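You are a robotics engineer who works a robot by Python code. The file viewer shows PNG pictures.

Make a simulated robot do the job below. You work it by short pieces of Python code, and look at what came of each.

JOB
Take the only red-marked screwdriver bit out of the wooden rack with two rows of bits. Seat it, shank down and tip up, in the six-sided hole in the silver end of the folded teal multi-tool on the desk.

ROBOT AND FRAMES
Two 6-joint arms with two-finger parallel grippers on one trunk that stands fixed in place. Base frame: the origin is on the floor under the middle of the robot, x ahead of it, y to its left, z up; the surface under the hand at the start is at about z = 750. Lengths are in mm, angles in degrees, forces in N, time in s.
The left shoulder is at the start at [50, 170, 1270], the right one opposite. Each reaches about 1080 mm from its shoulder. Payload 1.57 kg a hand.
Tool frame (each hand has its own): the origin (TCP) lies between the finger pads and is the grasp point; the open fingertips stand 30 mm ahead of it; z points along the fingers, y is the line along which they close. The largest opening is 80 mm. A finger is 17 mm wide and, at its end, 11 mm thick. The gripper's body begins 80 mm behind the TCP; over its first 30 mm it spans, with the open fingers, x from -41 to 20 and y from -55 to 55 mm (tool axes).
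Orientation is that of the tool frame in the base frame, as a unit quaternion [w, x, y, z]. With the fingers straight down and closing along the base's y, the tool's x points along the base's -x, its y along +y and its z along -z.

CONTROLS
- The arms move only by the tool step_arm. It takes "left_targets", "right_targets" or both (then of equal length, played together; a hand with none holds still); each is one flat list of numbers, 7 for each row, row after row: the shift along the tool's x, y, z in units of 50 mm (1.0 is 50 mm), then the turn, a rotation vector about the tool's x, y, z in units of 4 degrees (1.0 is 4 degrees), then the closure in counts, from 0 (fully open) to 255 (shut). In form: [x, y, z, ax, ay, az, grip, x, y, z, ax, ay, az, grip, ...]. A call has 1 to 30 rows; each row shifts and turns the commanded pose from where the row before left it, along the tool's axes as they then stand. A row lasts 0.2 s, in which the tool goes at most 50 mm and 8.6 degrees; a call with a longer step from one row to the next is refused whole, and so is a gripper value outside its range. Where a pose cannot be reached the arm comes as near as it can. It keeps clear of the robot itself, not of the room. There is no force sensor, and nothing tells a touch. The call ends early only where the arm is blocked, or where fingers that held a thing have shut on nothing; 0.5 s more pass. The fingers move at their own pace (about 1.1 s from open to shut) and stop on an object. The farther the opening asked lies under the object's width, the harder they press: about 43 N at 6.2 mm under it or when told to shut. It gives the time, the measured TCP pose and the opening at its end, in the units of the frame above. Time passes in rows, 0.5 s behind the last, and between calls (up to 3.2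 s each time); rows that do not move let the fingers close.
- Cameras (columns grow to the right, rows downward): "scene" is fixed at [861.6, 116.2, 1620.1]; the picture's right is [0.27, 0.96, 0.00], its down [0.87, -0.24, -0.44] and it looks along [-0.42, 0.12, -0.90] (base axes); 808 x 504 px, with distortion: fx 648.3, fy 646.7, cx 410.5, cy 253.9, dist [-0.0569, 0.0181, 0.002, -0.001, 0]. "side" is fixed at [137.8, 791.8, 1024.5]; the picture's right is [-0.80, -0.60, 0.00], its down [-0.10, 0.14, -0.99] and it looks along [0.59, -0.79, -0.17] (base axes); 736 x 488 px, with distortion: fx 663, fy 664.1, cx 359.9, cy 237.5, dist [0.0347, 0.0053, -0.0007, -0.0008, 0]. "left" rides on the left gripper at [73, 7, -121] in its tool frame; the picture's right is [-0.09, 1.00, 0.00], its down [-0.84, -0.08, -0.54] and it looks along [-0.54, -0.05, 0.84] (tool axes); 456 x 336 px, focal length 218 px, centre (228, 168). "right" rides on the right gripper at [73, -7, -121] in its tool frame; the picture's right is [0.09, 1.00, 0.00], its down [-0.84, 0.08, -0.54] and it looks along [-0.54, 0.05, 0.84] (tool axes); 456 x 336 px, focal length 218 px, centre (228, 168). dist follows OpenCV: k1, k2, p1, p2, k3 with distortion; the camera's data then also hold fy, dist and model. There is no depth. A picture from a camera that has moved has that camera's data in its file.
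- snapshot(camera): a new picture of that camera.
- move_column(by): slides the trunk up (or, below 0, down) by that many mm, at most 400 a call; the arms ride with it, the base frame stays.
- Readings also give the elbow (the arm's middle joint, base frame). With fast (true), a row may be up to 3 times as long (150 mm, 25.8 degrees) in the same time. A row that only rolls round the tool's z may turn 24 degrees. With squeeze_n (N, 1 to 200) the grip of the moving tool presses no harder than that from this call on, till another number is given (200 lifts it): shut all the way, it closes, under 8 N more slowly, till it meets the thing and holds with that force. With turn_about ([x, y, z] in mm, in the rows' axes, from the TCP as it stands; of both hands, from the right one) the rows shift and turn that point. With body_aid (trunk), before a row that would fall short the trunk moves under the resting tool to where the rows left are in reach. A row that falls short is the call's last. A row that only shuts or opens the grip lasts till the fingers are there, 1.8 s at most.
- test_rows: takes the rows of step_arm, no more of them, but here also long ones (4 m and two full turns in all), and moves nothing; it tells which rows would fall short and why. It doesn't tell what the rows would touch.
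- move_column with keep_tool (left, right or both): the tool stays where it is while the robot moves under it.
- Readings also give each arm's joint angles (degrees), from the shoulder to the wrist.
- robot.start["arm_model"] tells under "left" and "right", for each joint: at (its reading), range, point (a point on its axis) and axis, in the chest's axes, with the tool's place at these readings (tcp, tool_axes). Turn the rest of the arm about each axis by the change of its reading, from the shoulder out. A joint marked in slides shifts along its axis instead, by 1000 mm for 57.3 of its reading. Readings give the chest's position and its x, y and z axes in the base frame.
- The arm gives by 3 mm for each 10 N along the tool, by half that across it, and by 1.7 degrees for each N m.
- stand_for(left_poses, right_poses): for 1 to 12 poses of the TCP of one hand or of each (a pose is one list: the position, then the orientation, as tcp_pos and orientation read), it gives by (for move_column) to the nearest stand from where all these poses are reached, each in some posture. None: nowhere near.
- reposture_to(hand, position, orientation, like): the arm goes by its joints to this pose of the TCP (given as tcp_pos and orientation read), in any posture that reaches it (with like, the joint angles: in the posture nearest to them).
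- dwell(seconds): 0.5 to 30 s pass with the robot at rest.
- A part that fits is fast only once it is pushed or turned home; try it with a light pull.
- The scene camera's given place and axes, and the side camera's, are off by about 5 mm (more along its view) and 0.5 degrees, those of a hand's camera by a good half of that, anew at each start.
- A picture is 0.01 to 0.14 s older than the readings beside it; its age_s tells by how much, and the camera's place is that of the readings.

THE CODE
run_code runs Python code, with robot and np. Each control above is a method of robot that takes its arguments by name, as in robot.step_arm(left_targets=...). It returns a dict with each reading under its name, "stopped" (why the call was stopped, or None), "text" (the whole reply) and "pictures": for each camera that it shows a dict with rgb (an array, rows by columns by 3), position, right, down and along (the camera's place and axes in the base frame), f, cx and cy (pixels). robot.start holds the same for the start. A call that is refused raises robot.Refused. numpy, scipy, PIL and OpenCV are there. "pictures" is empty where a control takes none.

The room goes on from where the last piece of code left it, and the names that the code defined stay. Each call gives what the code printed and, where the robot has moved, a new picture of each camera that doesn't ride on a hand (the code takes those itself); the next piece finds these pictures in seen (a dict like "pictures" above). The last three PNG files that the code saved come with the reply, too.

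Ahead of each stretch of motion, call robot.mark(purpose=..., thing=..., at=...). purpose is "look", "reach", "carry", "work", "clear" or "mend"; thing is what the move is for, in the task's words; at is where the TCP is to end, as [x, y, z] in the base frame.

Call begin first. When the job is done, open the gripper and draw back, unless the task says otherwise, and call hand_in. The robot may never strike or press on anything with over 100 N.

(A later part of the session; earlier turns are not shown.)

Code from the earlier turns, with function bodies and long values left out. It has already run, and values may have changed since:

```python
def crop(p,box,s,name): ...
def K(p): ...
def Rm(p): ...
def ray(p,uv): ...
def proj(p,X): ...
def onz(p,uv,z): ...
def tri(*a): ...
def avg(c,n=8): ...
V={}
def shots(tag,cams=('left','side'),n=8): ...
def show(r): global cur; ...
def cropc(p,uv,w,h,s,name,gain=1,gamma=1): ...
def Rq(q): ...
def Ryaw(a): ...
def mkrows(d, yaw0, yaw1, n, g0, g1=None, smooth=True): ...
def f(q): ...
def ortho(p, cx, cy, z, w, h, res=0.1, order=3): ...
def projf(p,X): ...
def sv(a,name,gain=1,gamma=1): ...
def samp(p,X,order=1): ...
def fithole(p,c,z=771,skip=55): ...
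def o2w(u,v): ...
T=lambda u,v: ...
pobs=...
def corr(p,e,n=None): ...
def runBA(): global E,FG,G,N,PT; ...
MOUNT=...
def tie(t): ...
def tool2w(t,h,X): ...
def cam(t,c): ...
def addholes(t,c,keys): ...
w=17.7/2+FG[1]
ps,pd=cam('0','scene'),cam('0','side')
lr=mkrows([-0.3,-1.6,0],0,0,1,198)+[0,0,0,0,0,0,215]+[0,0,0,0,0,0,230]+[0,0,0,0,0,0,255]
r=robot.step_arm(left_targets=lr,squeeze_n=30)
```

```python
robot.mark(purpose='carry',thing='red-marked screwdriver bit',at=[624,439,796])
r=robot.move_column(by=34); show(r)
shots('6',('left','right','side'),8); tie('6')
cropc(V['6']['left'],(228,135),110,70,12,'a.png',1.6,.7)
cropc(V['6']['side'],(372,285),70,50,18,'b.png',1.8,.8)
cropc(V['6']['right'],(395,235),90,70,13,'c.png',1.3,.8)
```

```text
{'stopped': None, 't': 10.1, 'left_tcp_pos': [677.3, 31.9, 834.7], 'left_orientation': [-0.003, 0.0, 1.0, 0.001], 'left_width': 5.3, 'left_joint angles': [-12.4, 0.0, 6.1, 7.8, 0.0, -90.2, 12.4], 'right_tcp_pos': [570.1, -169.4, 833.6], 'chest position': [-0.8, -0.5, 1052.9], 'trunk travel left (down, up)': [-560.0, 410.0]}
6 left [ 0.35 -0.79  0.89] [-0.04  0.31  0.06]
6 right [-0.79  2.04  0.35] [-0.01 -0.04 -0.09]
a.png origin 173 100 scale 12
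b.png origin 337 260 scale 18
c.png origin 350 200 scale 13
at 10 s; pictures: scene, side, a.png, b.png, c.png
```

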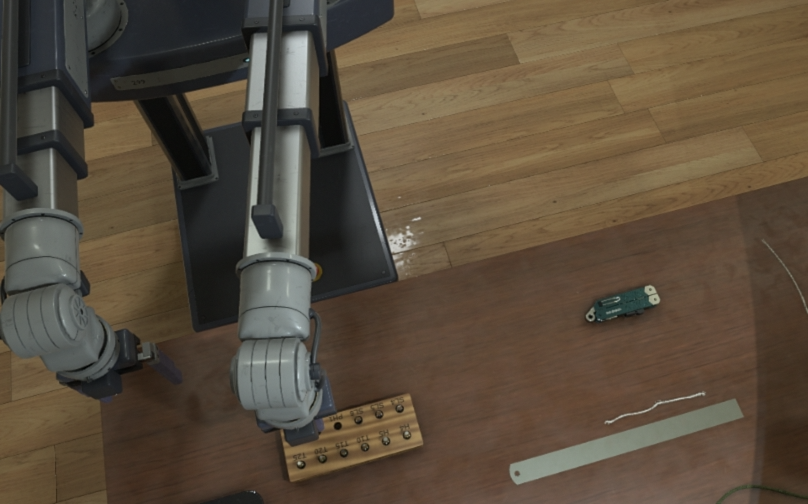

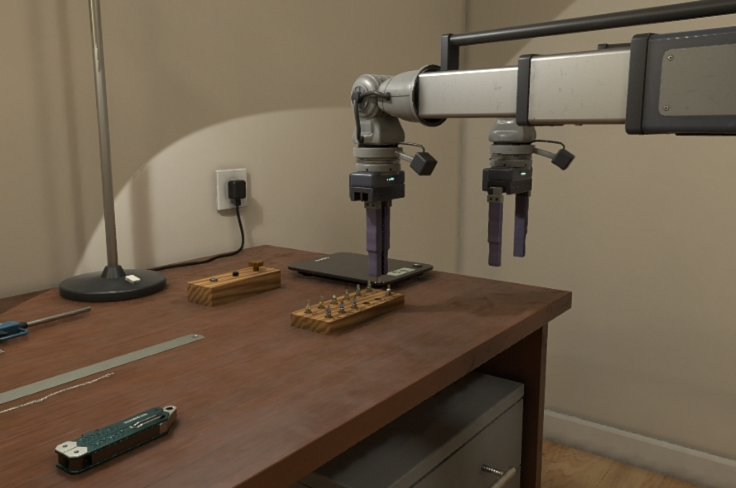

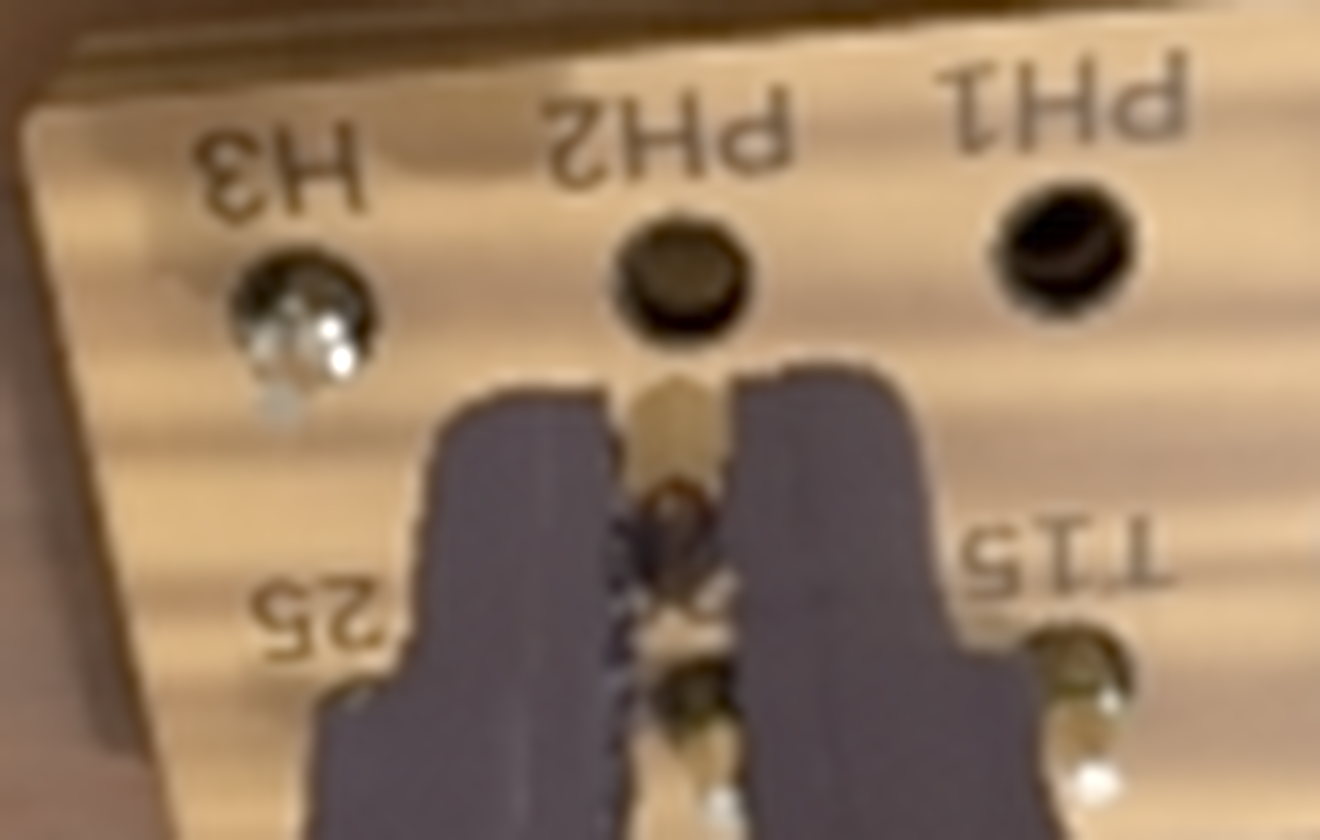

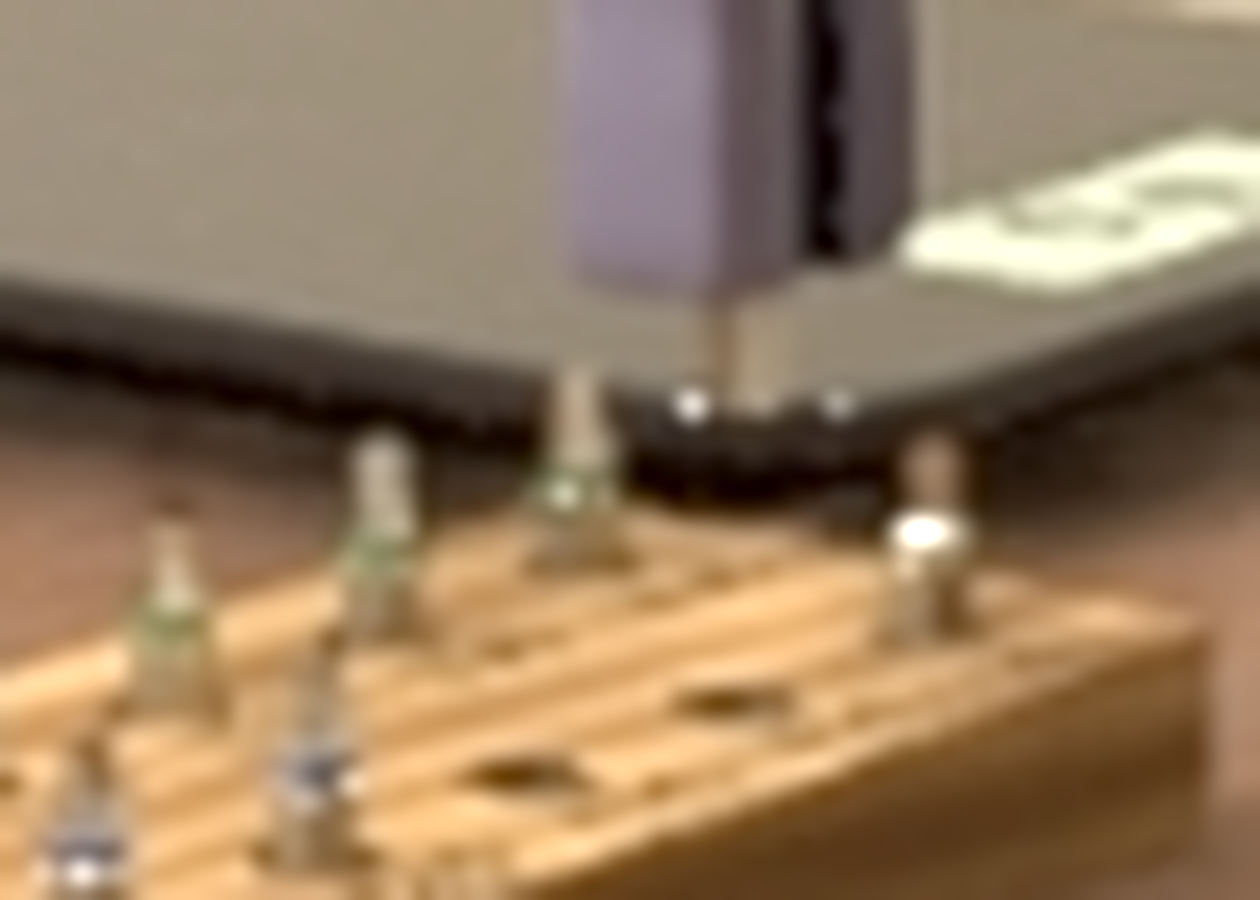

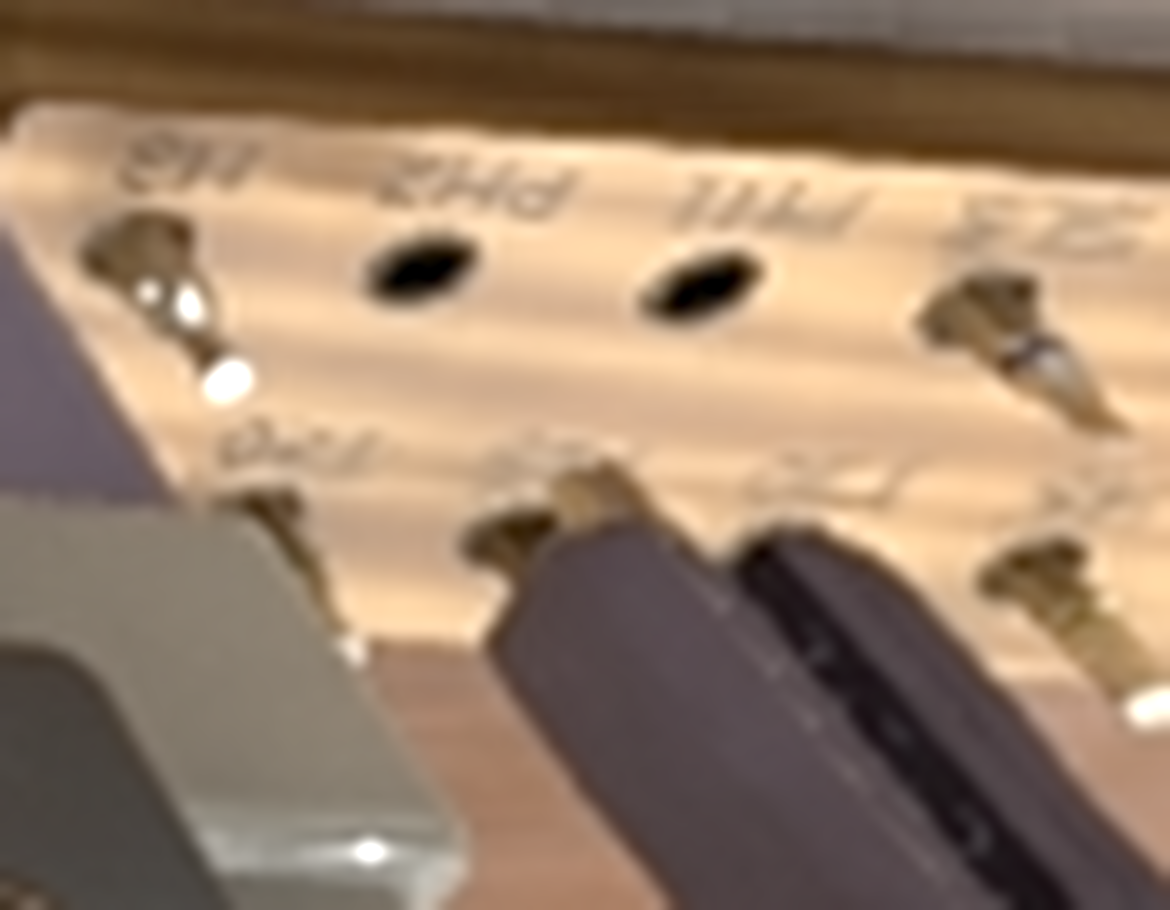

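```python
robot.mark(purpose='carry',thing='red-marked screwdriver bit',at=[624,439,796])
lr=mkrows([660-677.5,385-32.3,0],0,0,14,255)
r=robot.step_arm(left_targets=lr); show(r)
shots('7',('left','side','scene'),12); tie('7')
p=cam('7','left'); uv=projf(p,PT['hole'])[0]; print(uv)
crop(p,(0,0,456,336),3,'a.png')
sv(ortho(p,624,441,762,40,30,0.03),'b.png',1.3,.8)
cropc(V['7']['side'],projf(pd,tool2w('7','left',[0,0,35]))[0],60,44,20,'c.png',1.8,.8)
```

```text
{'stopped': None, 't': 13.5, 'left_tcp_pos': [660.2, 385.2, 832.0], 'left_orientation': [-0.003, 0.0, 1.0, 0.001], 'left_width': 5.3, 'left_joint angles': [19.4, 0.0, 6.3, 7.9, -0.1, -90.2, -19.4], 'right_tcp_pos': [570.0, -169.0, 833.7], 'chest position': [-0.8, 0.0, 1053.0], 'trunk travel left (down, up)': [-560.0, 410.0]}
7 left [ 0.92  0.63 -1.98] [-0.09  0.34 -0.03]
[292.27  73.27]
c.png origin 159 326 scale 20
at 14 s; pictures: scene, side, a.png, b.png, c.png
```

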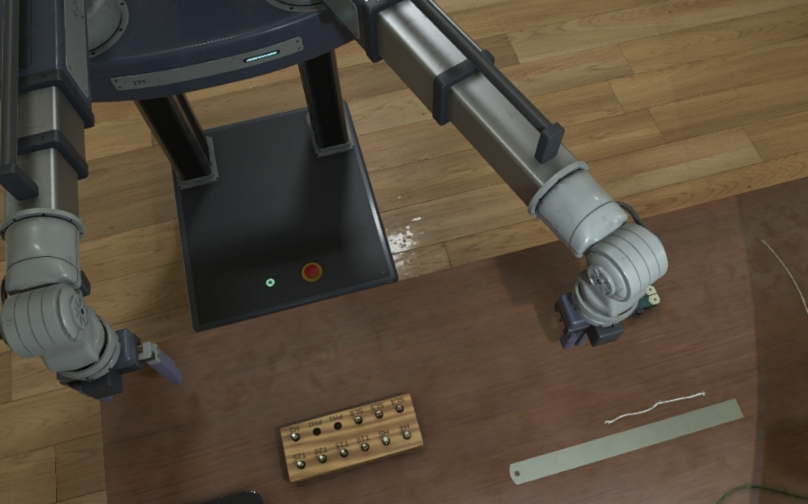

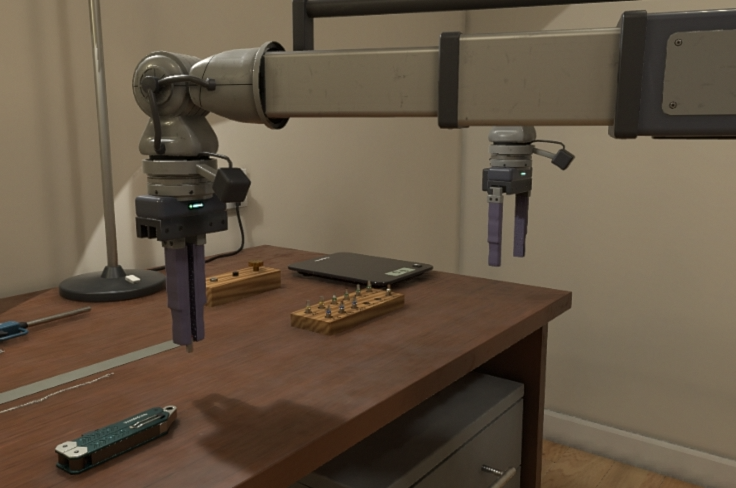

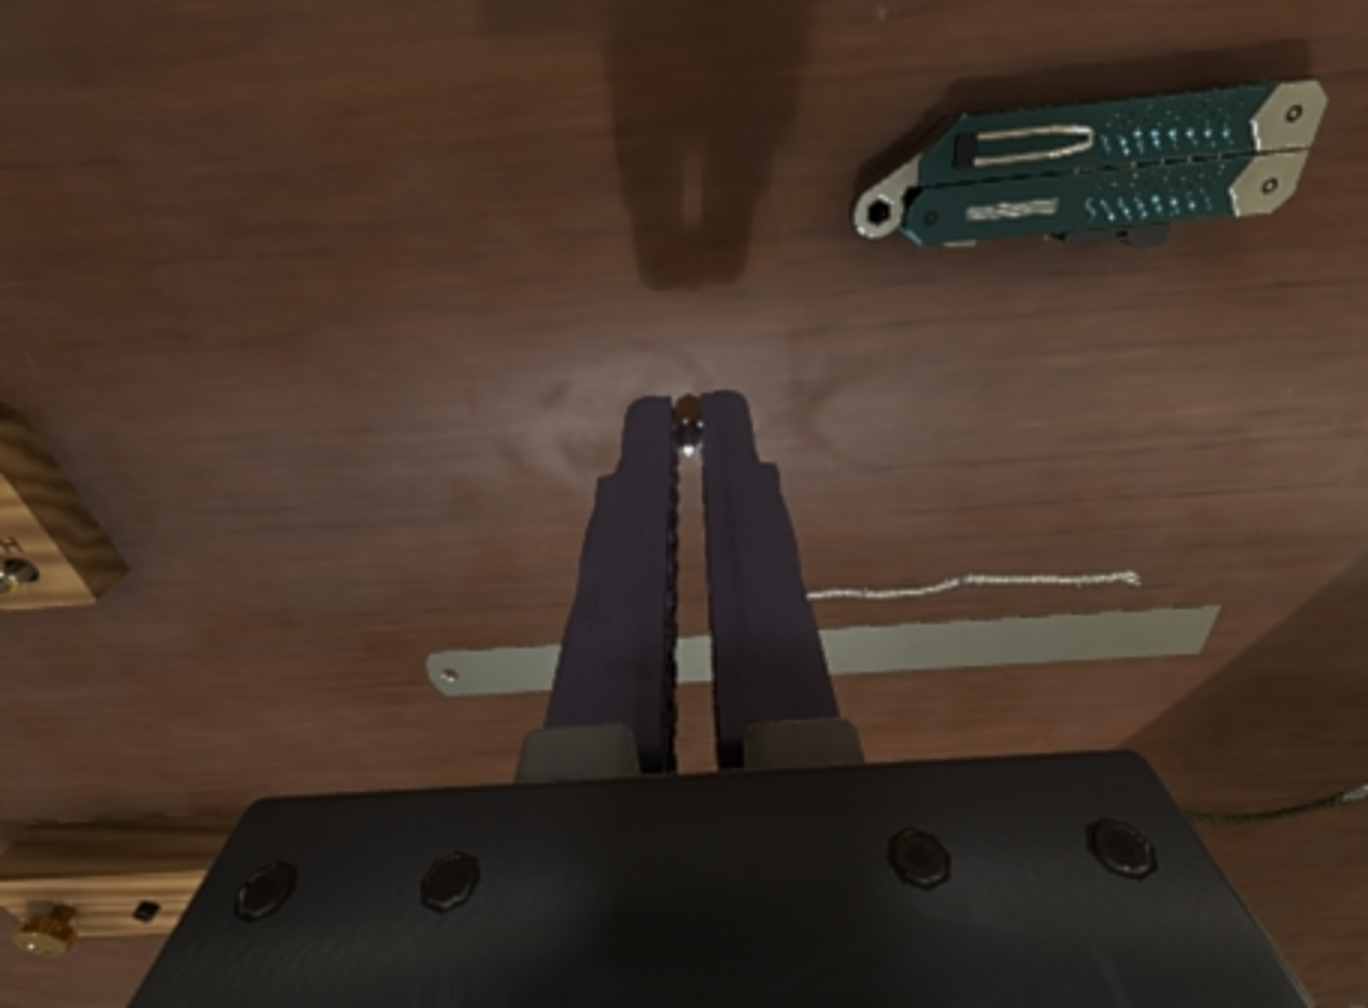

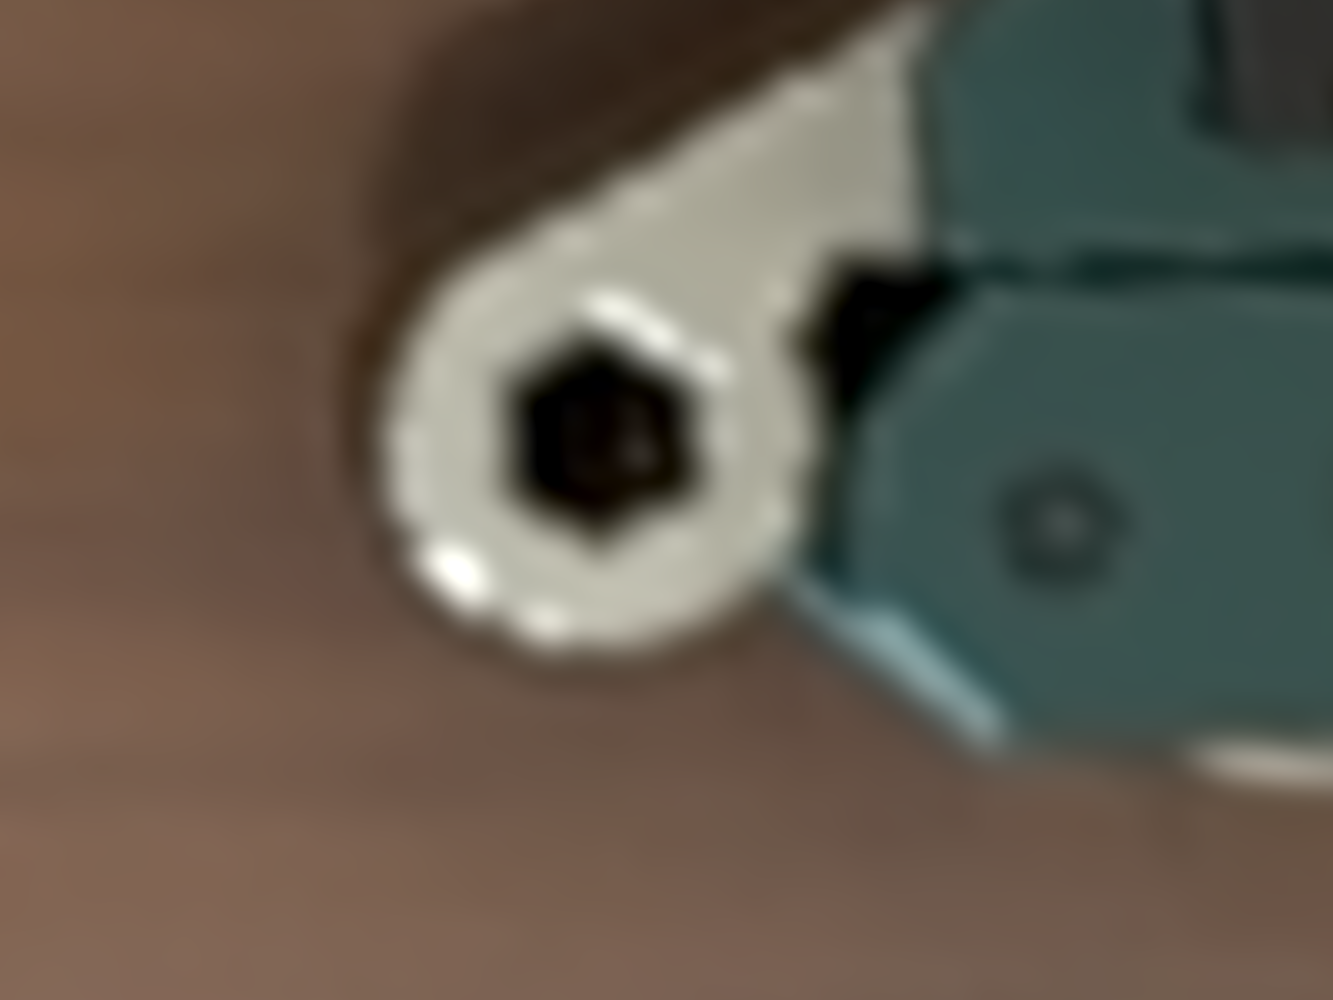

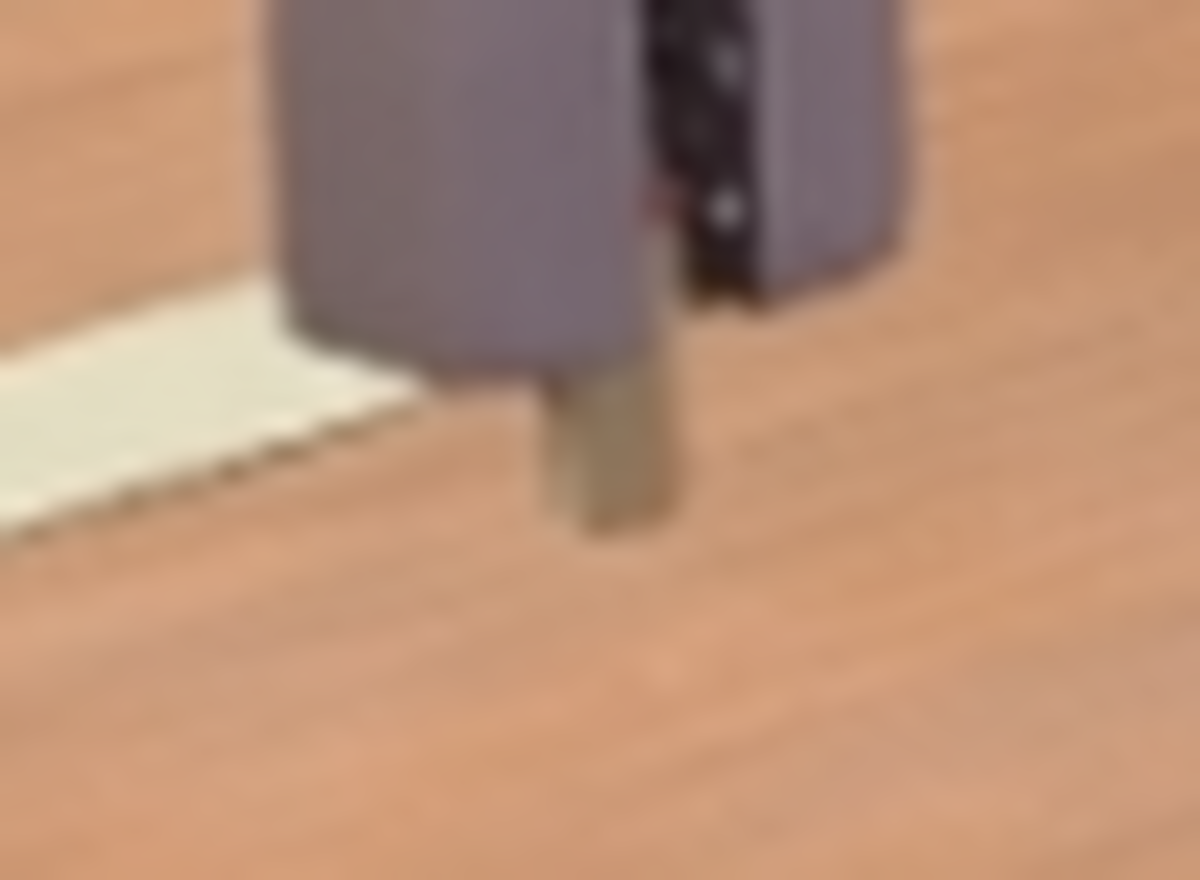

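```python
def fithex(p,c,z):
    c=np.array(c,float)
    for it in range(3):
        A=np.radians(np.arange(0,360,5)); rr_=[]
        for a in A:
            rs=np.linspace(1.5,5,141); g=samp(p,np.c_[c[0]+rs*np.cos(a),c[1]+rs*np.sin(a),np.full(141,z)])
            rr_.append((rs,g))
        hi=np.median([g[-1] for _,g in rr_]); lo=np.median([g[0] for _,g in rr_]); th=lo+.55*(hi-lo)
        R_=np.array([rs[np.argmax(g>th)] for rs,g in rr_])
        c=c+2*np.array([np.mean(R_*np.cos(A)),np.mean(R_*np.sin(A))])
    h=np.mean(R_*np.exp(6j*A))*2
    return c,R_.mean(),abs(h),np.degrees(np.angle(h))/6
def fitdot(p,uv,rad=3.5,dark=True):
    g=p['fl'].mean(2); uv=np.array(uv,float)
    for it in range(8):
        yy,xx=np.mgrid[:g.shape[0],:g.shape[1]]+.5; d=np.hypot(xx-uv[0],yy-uv[1])
        bg=np.median(g[(d>rad)&(d<rad+1.2)]); wt=np.clip(rad+.5-d,0,1)*np.clip((bg-g) if dark else (g-bg),0,None)
        uv=np.array([(wt*xx).sum(),(wt*yy).sum()])/wt.sum()
    return uv
h=fithex(p,(622,439),762); print(h)
uvh=projf(p,[*h[0],762])[0]
hs=fitdot(V['0']['side'],(169.5,408.25),3.0); print(hs)
pobs['hole']=[('0','scene',(590.5,316.6)),('0','side',(169.5,408.4)),('7','left',uvh)]
pobs['sA']=pobs['sA'][:2]+[('7','left',fitdot(p,T(1294,113),4))]
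pobs['sB']=pobs['sB'][:2]+[('7','left',fitdot(p,T(1270,186),4))]
pobs['ruler']=pobs['ruler'][:5]+[('7','left',T(450,675))]
pobs['rivet']=[('7','left',projf(p,[624-15+525*.03,441-20+1061*.03,762])[0]),('0','side',(135+505/24,398+286/24)),('0','scene',(575+303/12,270+543/12))]
runBA()
p=cam('7','left')
sv(ortho(p,620,490,764.5,125,45,0.09),'a.png',1.6,.8)
cropc(p,(229,141),40,36,26,'b.png',1.8,.7)
cropc(V['6']['left'],(229,141),40,36,26,'c.png',1.4,.8)
```

```text
(array([622.18, 438.98]), np.float64(3.061805555555556), np.float64(0.15655174759382842), np.float64(1.6726164075208054))
[169.68 408.5 ]
finger 2 left (1, -1) [-0.08 -0.05]
finger 2 left (1, 1) [-0.02  0.03]
finger 1 left (1, -1) [-0.05  0.02]
finger 1 left (1, 1) [0.13 0.04]
finger 1 left (-1, -1) [-0.18 -0.07]
finger 1 left (-1, 1) [-0.07  0.01]
finger 1 right (1, -1) [0.5  0.06]
finger 1 right (1, 1) [ 0.01 -0.08]
finger 1 right (-1, -1) [-0.11  0.2 ]
finger 1 right (-1, 1) [-0.09 -0.13]
ruler 0 left [-0.24 -0.16]
ruler 1 left [0.24 0.09]
ruler 2 left [ 0.04 -0.11]
ruler 0 right [ 0.38 -0.11]
ruler 0 scene [-0.3   0.59]
ruler 7 left [-0.02 -0.08]
scr1 0 left [ 0.   -0.07]
scr1 1 left [0.01 0.  ]
scr1 0 right [-0.04  0.07]
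scr2 0 left [-0.32 -0.08]
scr2 1 left [0.18 0.06]
scr2 0 right [-0.01 -0.04]
hole 0 scene [0.05 0.03]
hole 0 side [ 0.03 -0.  ]
hole 7 left [-0.   -0.01]
sA 0 scene [0.05 0.03]
sA 0 side [0.08 0.03]
sA 7 left [0.04 0.04]
sB 0 scene [-0.09 -0.09]
sB 0 side [0.   0.04]
sB 7 left [0.03 0.08]
tip 2 left [-0.15  0.04]
tip 2 right [ 0.13 -0.04]
tip 0 side [0.03 0.31]
tip 3 left [0.07 0.11]
rivet 7 left [-0.08  0.07]
rivet 0 side [-0.15  0.03]
rivet 0 scene [-0.14 -0.27]
cost 33.96224453102286 335
left [-1.83 -0.71  4.85 -0.03 -0.26  0.13] [0.29 0.53 1.25 0.13 0.09 0.07]
right [ 1.3   1.46 -2.89 -0.06 -0.12  0.21] [0.4  0.57 1.25 0.13 0.11 0.09]
scene [-1.27  0.94 -4.63  0.03  0.38 -0.15] [3.34 3.89 1.78 0.26 0.21 0.1 ]
side [ 0.51  5.11 -4.17  0.05 -0.03 -0.05] [3.36 3.54 3.52 0.21 0.2  0.3 ]
{('0', 'left'): array([ 0.  , -0.12,  0.12, -0.01, -0.01,  0.  ]), ('0', 'right'): array([-0.15, -0.16,  0.09, -0.03,  0.04,  0.04]), ('1', 'left'): array([ 0.41,  0.2 , -0.54, -0.  , -0.03,  0.02]), ('1', 'right'): array([-0.15,  0.09, -0.4 ,  0.02, -0.03, -0.03]), ('2', 'left'): array([-0.07,  0.41,  0.38,  0.06, -0.  ,  0.04]), ('2', 'right'): array([ 0.  ,  0.03,  0.1 , -0.  ,  0.02, -0.  ]), ('3', 'left'): array([ 0.5 , -0.29,  0.44, -0.02, -0.03, -0.03]), ('4', 'left'): array([-0.44, -0.36, -0.4 , -0.03,  0.01,  0.  ]), ('7', 'left'): array([-0.02,  0.17,  0.08,  0.02,  0.01, -0.02])}
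G [676.99   5.01 766.76   0.07  27.98  35.99] [0.56 0.25 1.24 0.08 0.04 0.08]
FG [ 8.15  0.96 29.93] [0.12 0.25 0.68]
{'ruler': array([795.01, 270.07, 749.67]), 'scr1': array([915.6 , 134.59, 780.24]), 'scr2': array([914.6,  89.8, 781.5]), 'hole': array([622.74, 439.55, 760.03]), 'sA': array([608.61, 537.83, 763.73]), 'sB': array([624.67, 538.15, 763.72]), 'tip': array([676.83,  32.81, 782.71]), 'rivet': array([624.88, 452.6 , 762.74])} {'ruler': array([0.7 , 0.49, 1.38]), 'scr1': array([1.34, 0.56, 1.82]), 'scr2': array([1.24, 0.64, 1.74]), 'hole': array([0.74, 0.61, 1.57]), 'sA': array([0.8 , 0.97, 1.64]), 'sB': array([0.82, 0.97, 1.65]), 'tip': array([0.58, 0.3 , 1.27]), 'rivet': array([0.76, 0.65, 1.58])}
b.png origin 209 123 scale 26
c.png origin 209 123 scale 26
at 14 s; pictures: a.png, b.png, c.png
```

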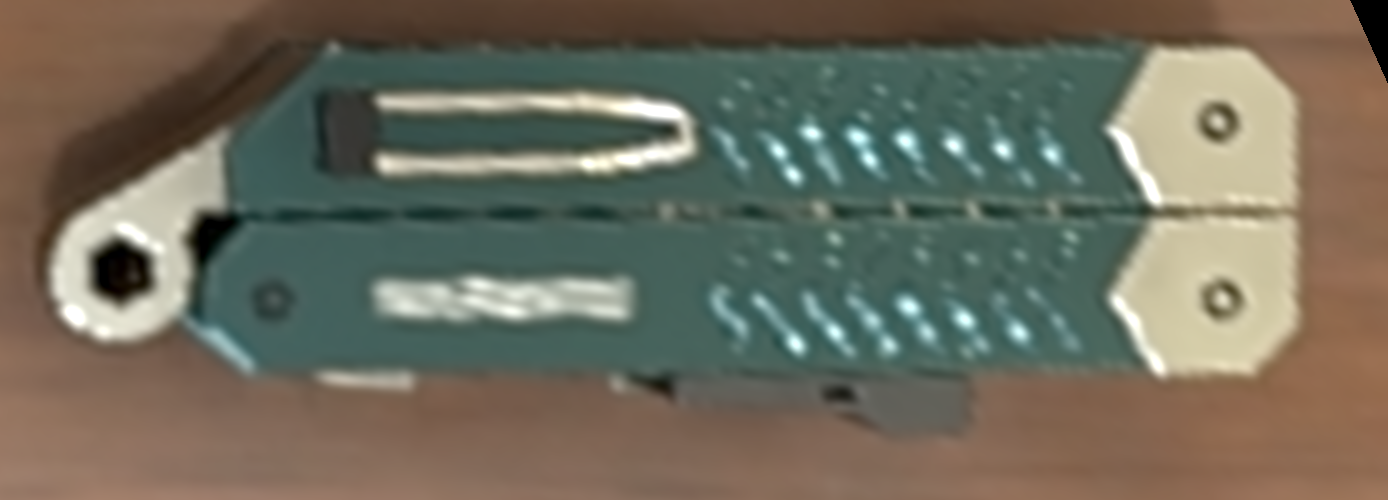

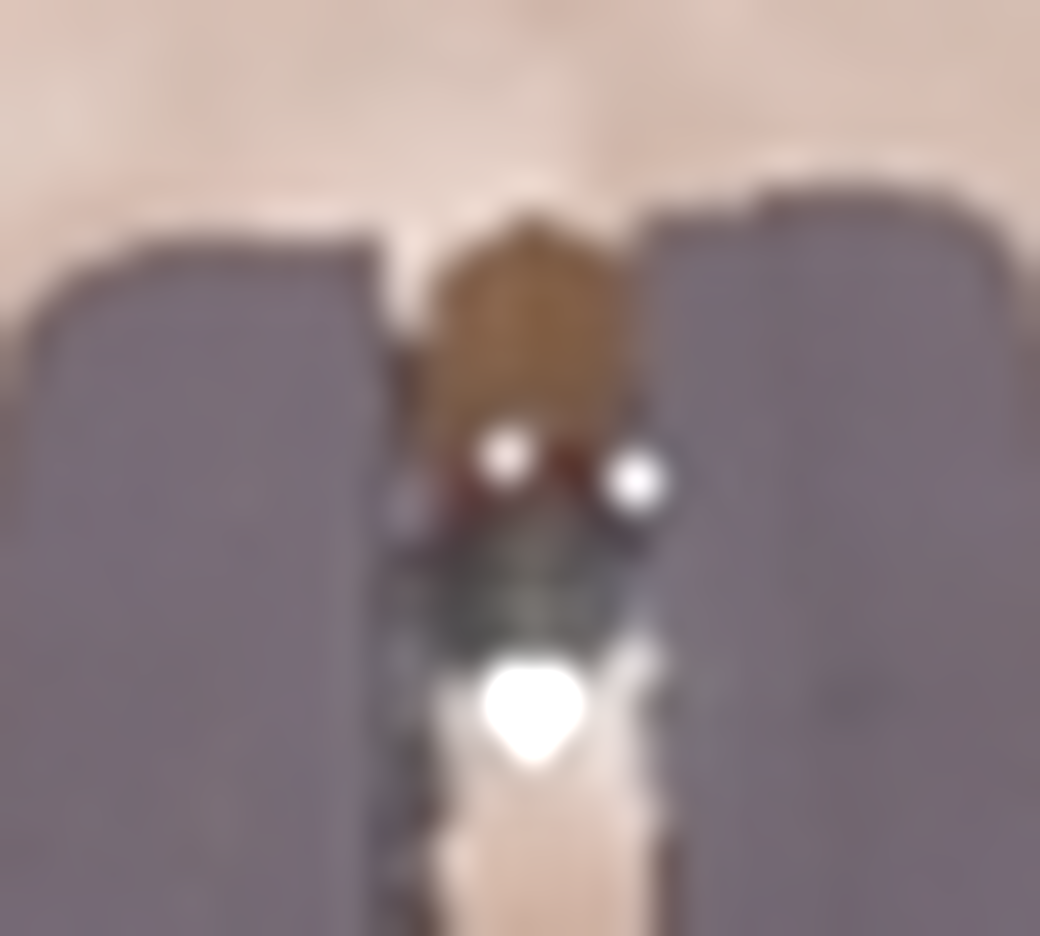

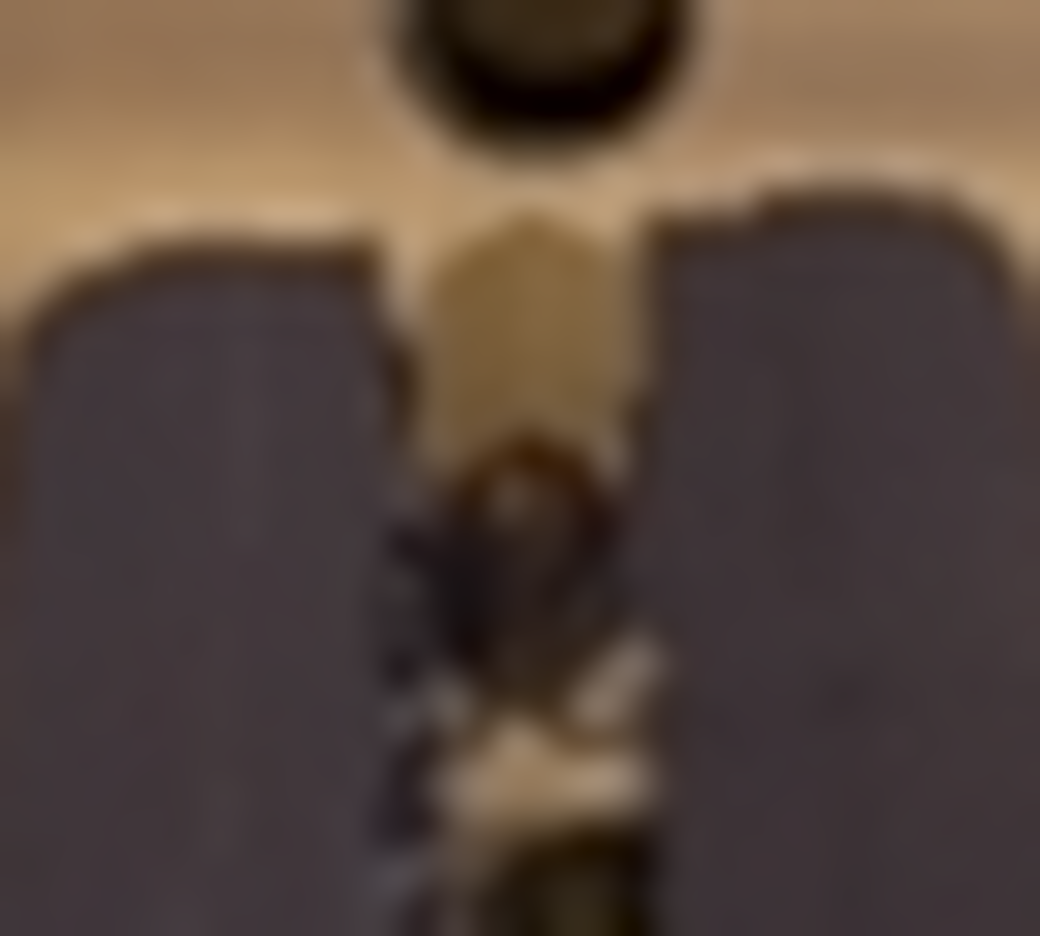

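```python
Rt_=MOUNT['left'][1]
tc=corr({'position':MOUNT['left'][0],'right':Rt_[0],'down':Rt_[1],'along':Rt_[2],'f':217.9,'cx':228.,'cy':168.},E['left'])
b=onz(tc,(209+532/26,123+212/26),41.3)-[3.6,0,0]; tp=onz(tc,(209+534/26,123+707/26),16.3); print(b,tp)
bw=tool2w('7','left',b); print(bw)
pd=cam('7','side'); print((projf(pd,bw)[0]-(159,326))*20)
d=PT['hole']-bw; print(d)
robot.mark(purpose='carry',thing='red-marked screwdriver bit',at=[623,440,794])
r=robot.step_arm(left_targets=mkrows([d[0],d[1],0],0,0.6,6,255)+[0,0,0,0,0,0,255]); show(r)
shots('8',('left','side'),12); tie('8')
p=cam('8','left'); h=fithex(p,PT['hole'][:2],PT['hole'][2]); print(h,tool2w('8','left',b))
cropc(p,(229,130),60,50,20,'a.png',1.6,.7)
cropc(V['8']['side'],(166,390),70,64,16,'b.png',1.8,.8)
print((projf(pd,tool2w('8','left',b))[0]-(131,358))*16)
```

```text
[-0.13  0.37 41.3 ] [ 0.15 -0.07 16.3 ]
[660.09 385.5  790.7 ]
[606.16 520.91]
[-37.35  54.04 -30.67]
{'stopped': None, 't': 15.1, 'left_tcp_pos': [622.6, 438.4, 832.5], 'left_orientation': [-0.002, -0.004, 1.0, -0.001], 'left_width': 5.3, 'left_joint angles': [25.0, 0.0, 5.9, 7.4, 0.0, -90.2, -24.5], 'right_tcp_pos': [570.0, -168.9, 833.8], 'chest position': [0.4, 0.9, 1053.5], 'trunk travel left (down, up)': [-560.0, 410.0]}
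8 left [ 0.51  1.79 -0.81] [-0.12  0.32  0.53]
(array([622.33, 441.39]), np.float64(3.0850694444444446), np.float64(0.10582856829355108), np.float64(-2.169207713338305)) [622.5  438.68 791.2 ]
a.png origin 199 105 scale 20
b.png origin 131 358 scale 16
[606.87 286.65]
at 15 s; pictures: scene, side, a.png, b.png
```

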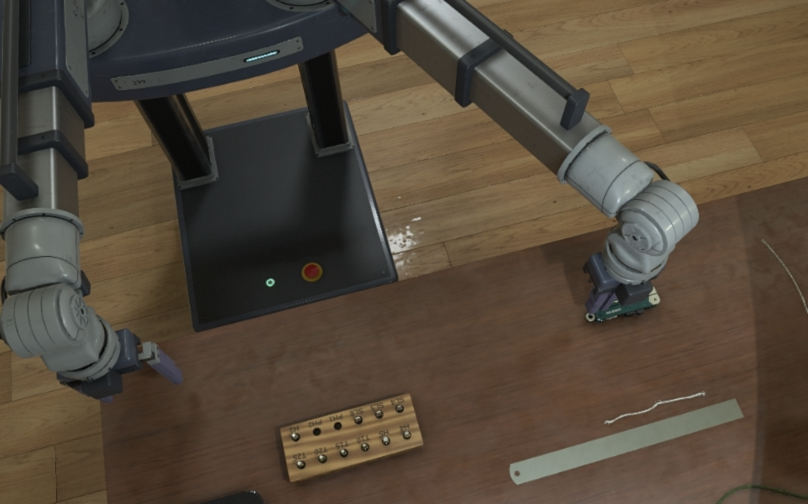

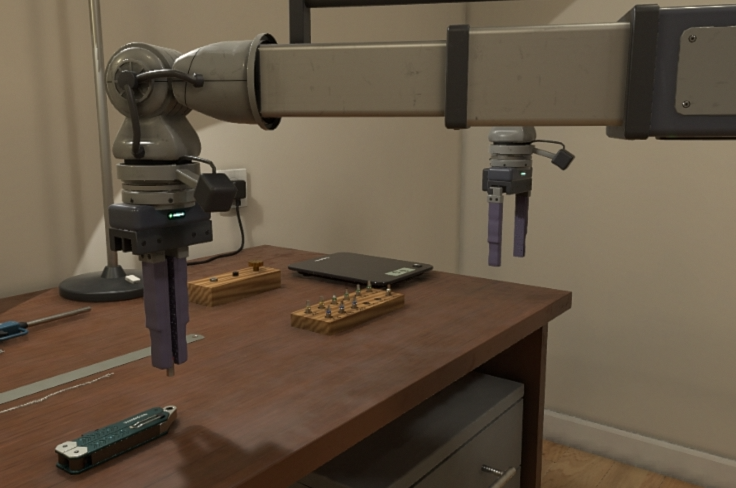

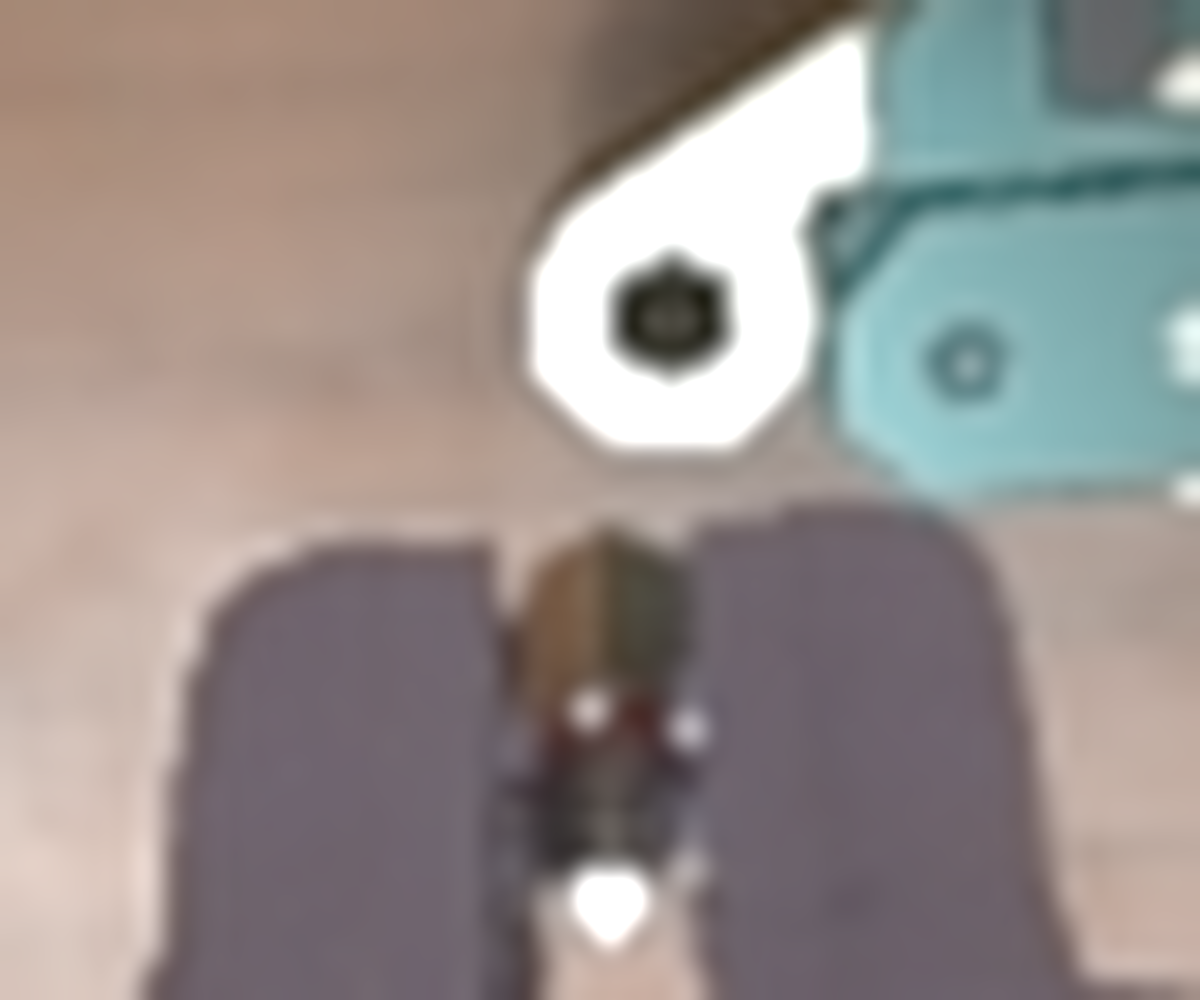

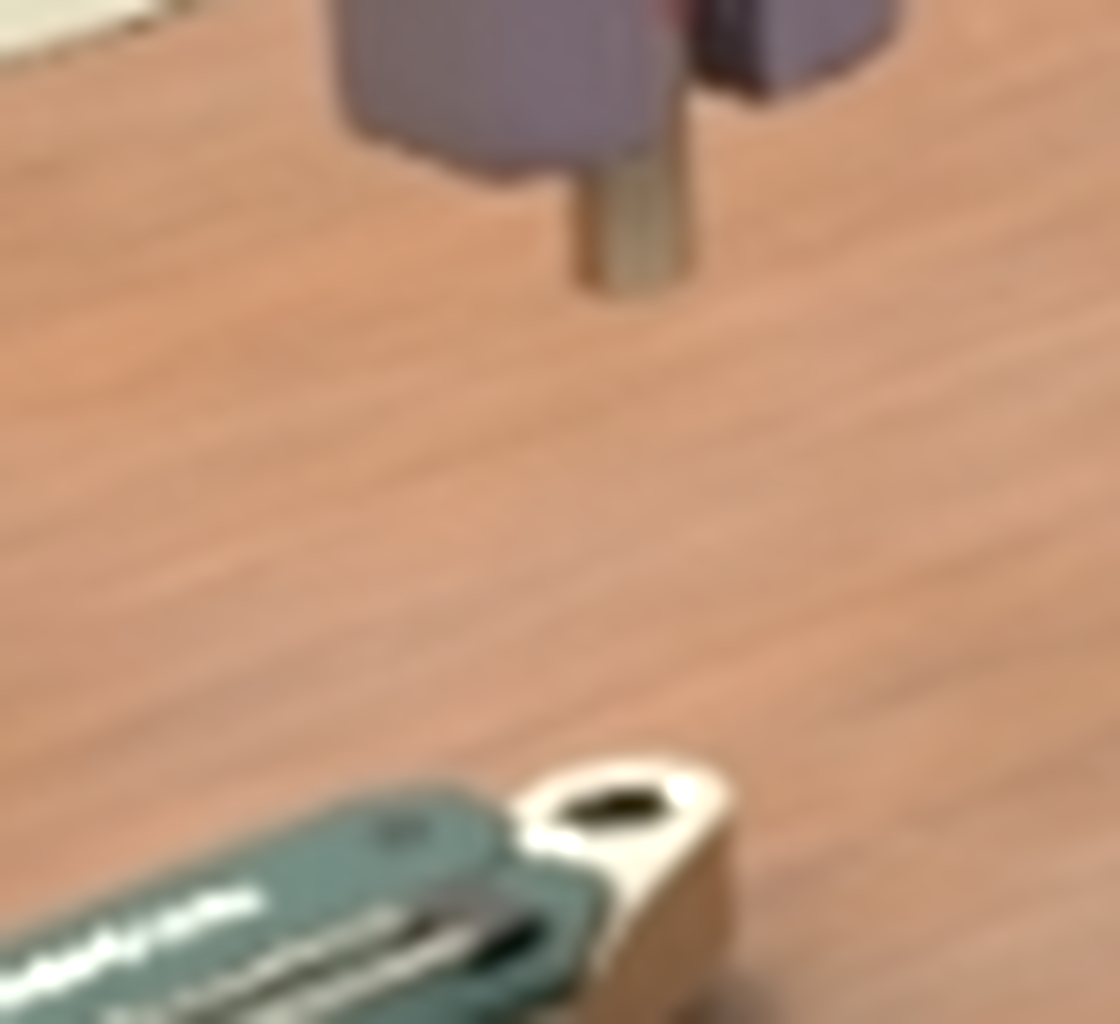

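```python
robot.mark(purpose='carry',thing='red-marked screwdriver bit',at=[623,440,794])
r=robot.move_column(by=-26); show(r)
def look(t):
    shots(t,('left','side','scene'),12); tie(t)
    cropc(V[t]['left'],(231,136),44,36,26,'a.png',1.0,.7)
    cropc(V[t]['side'],(168,404),44,36,26,'b.png',1.3,.8)
    cropc(V[t]['scene'],(595,313),44,36,26,'c.png',1.3,.8)
look('9')
```

```text
{'stopped': None, 't': 16.1, 'left_tcp_pos': [623.8, 438.0, 808.5], 'left_orientation': [-0.002, -0.004, 1.0, -0.001], 'left_width': 5.3, 'left_joint angles': [25.0, 0.0, 5.9, 7.4, 0.0, -90.2, -24.5], 'right_tcp_pos': [569.1, -170.0, 808.7], 'chest position': [0.2, 0.9, 1030.1], 'trunk travel left (down, up)': [-534.0, 436.0]}
9 left [1.55 0.57 0.42] [-0.05  0.33  0.49]
a.png origin 209 118 scale 26
b.png origin 146 386 scale 26
c.png origin 573 295 scale 26
at 16 s; pictures: scene, side, a.png, b.png, c.png
```

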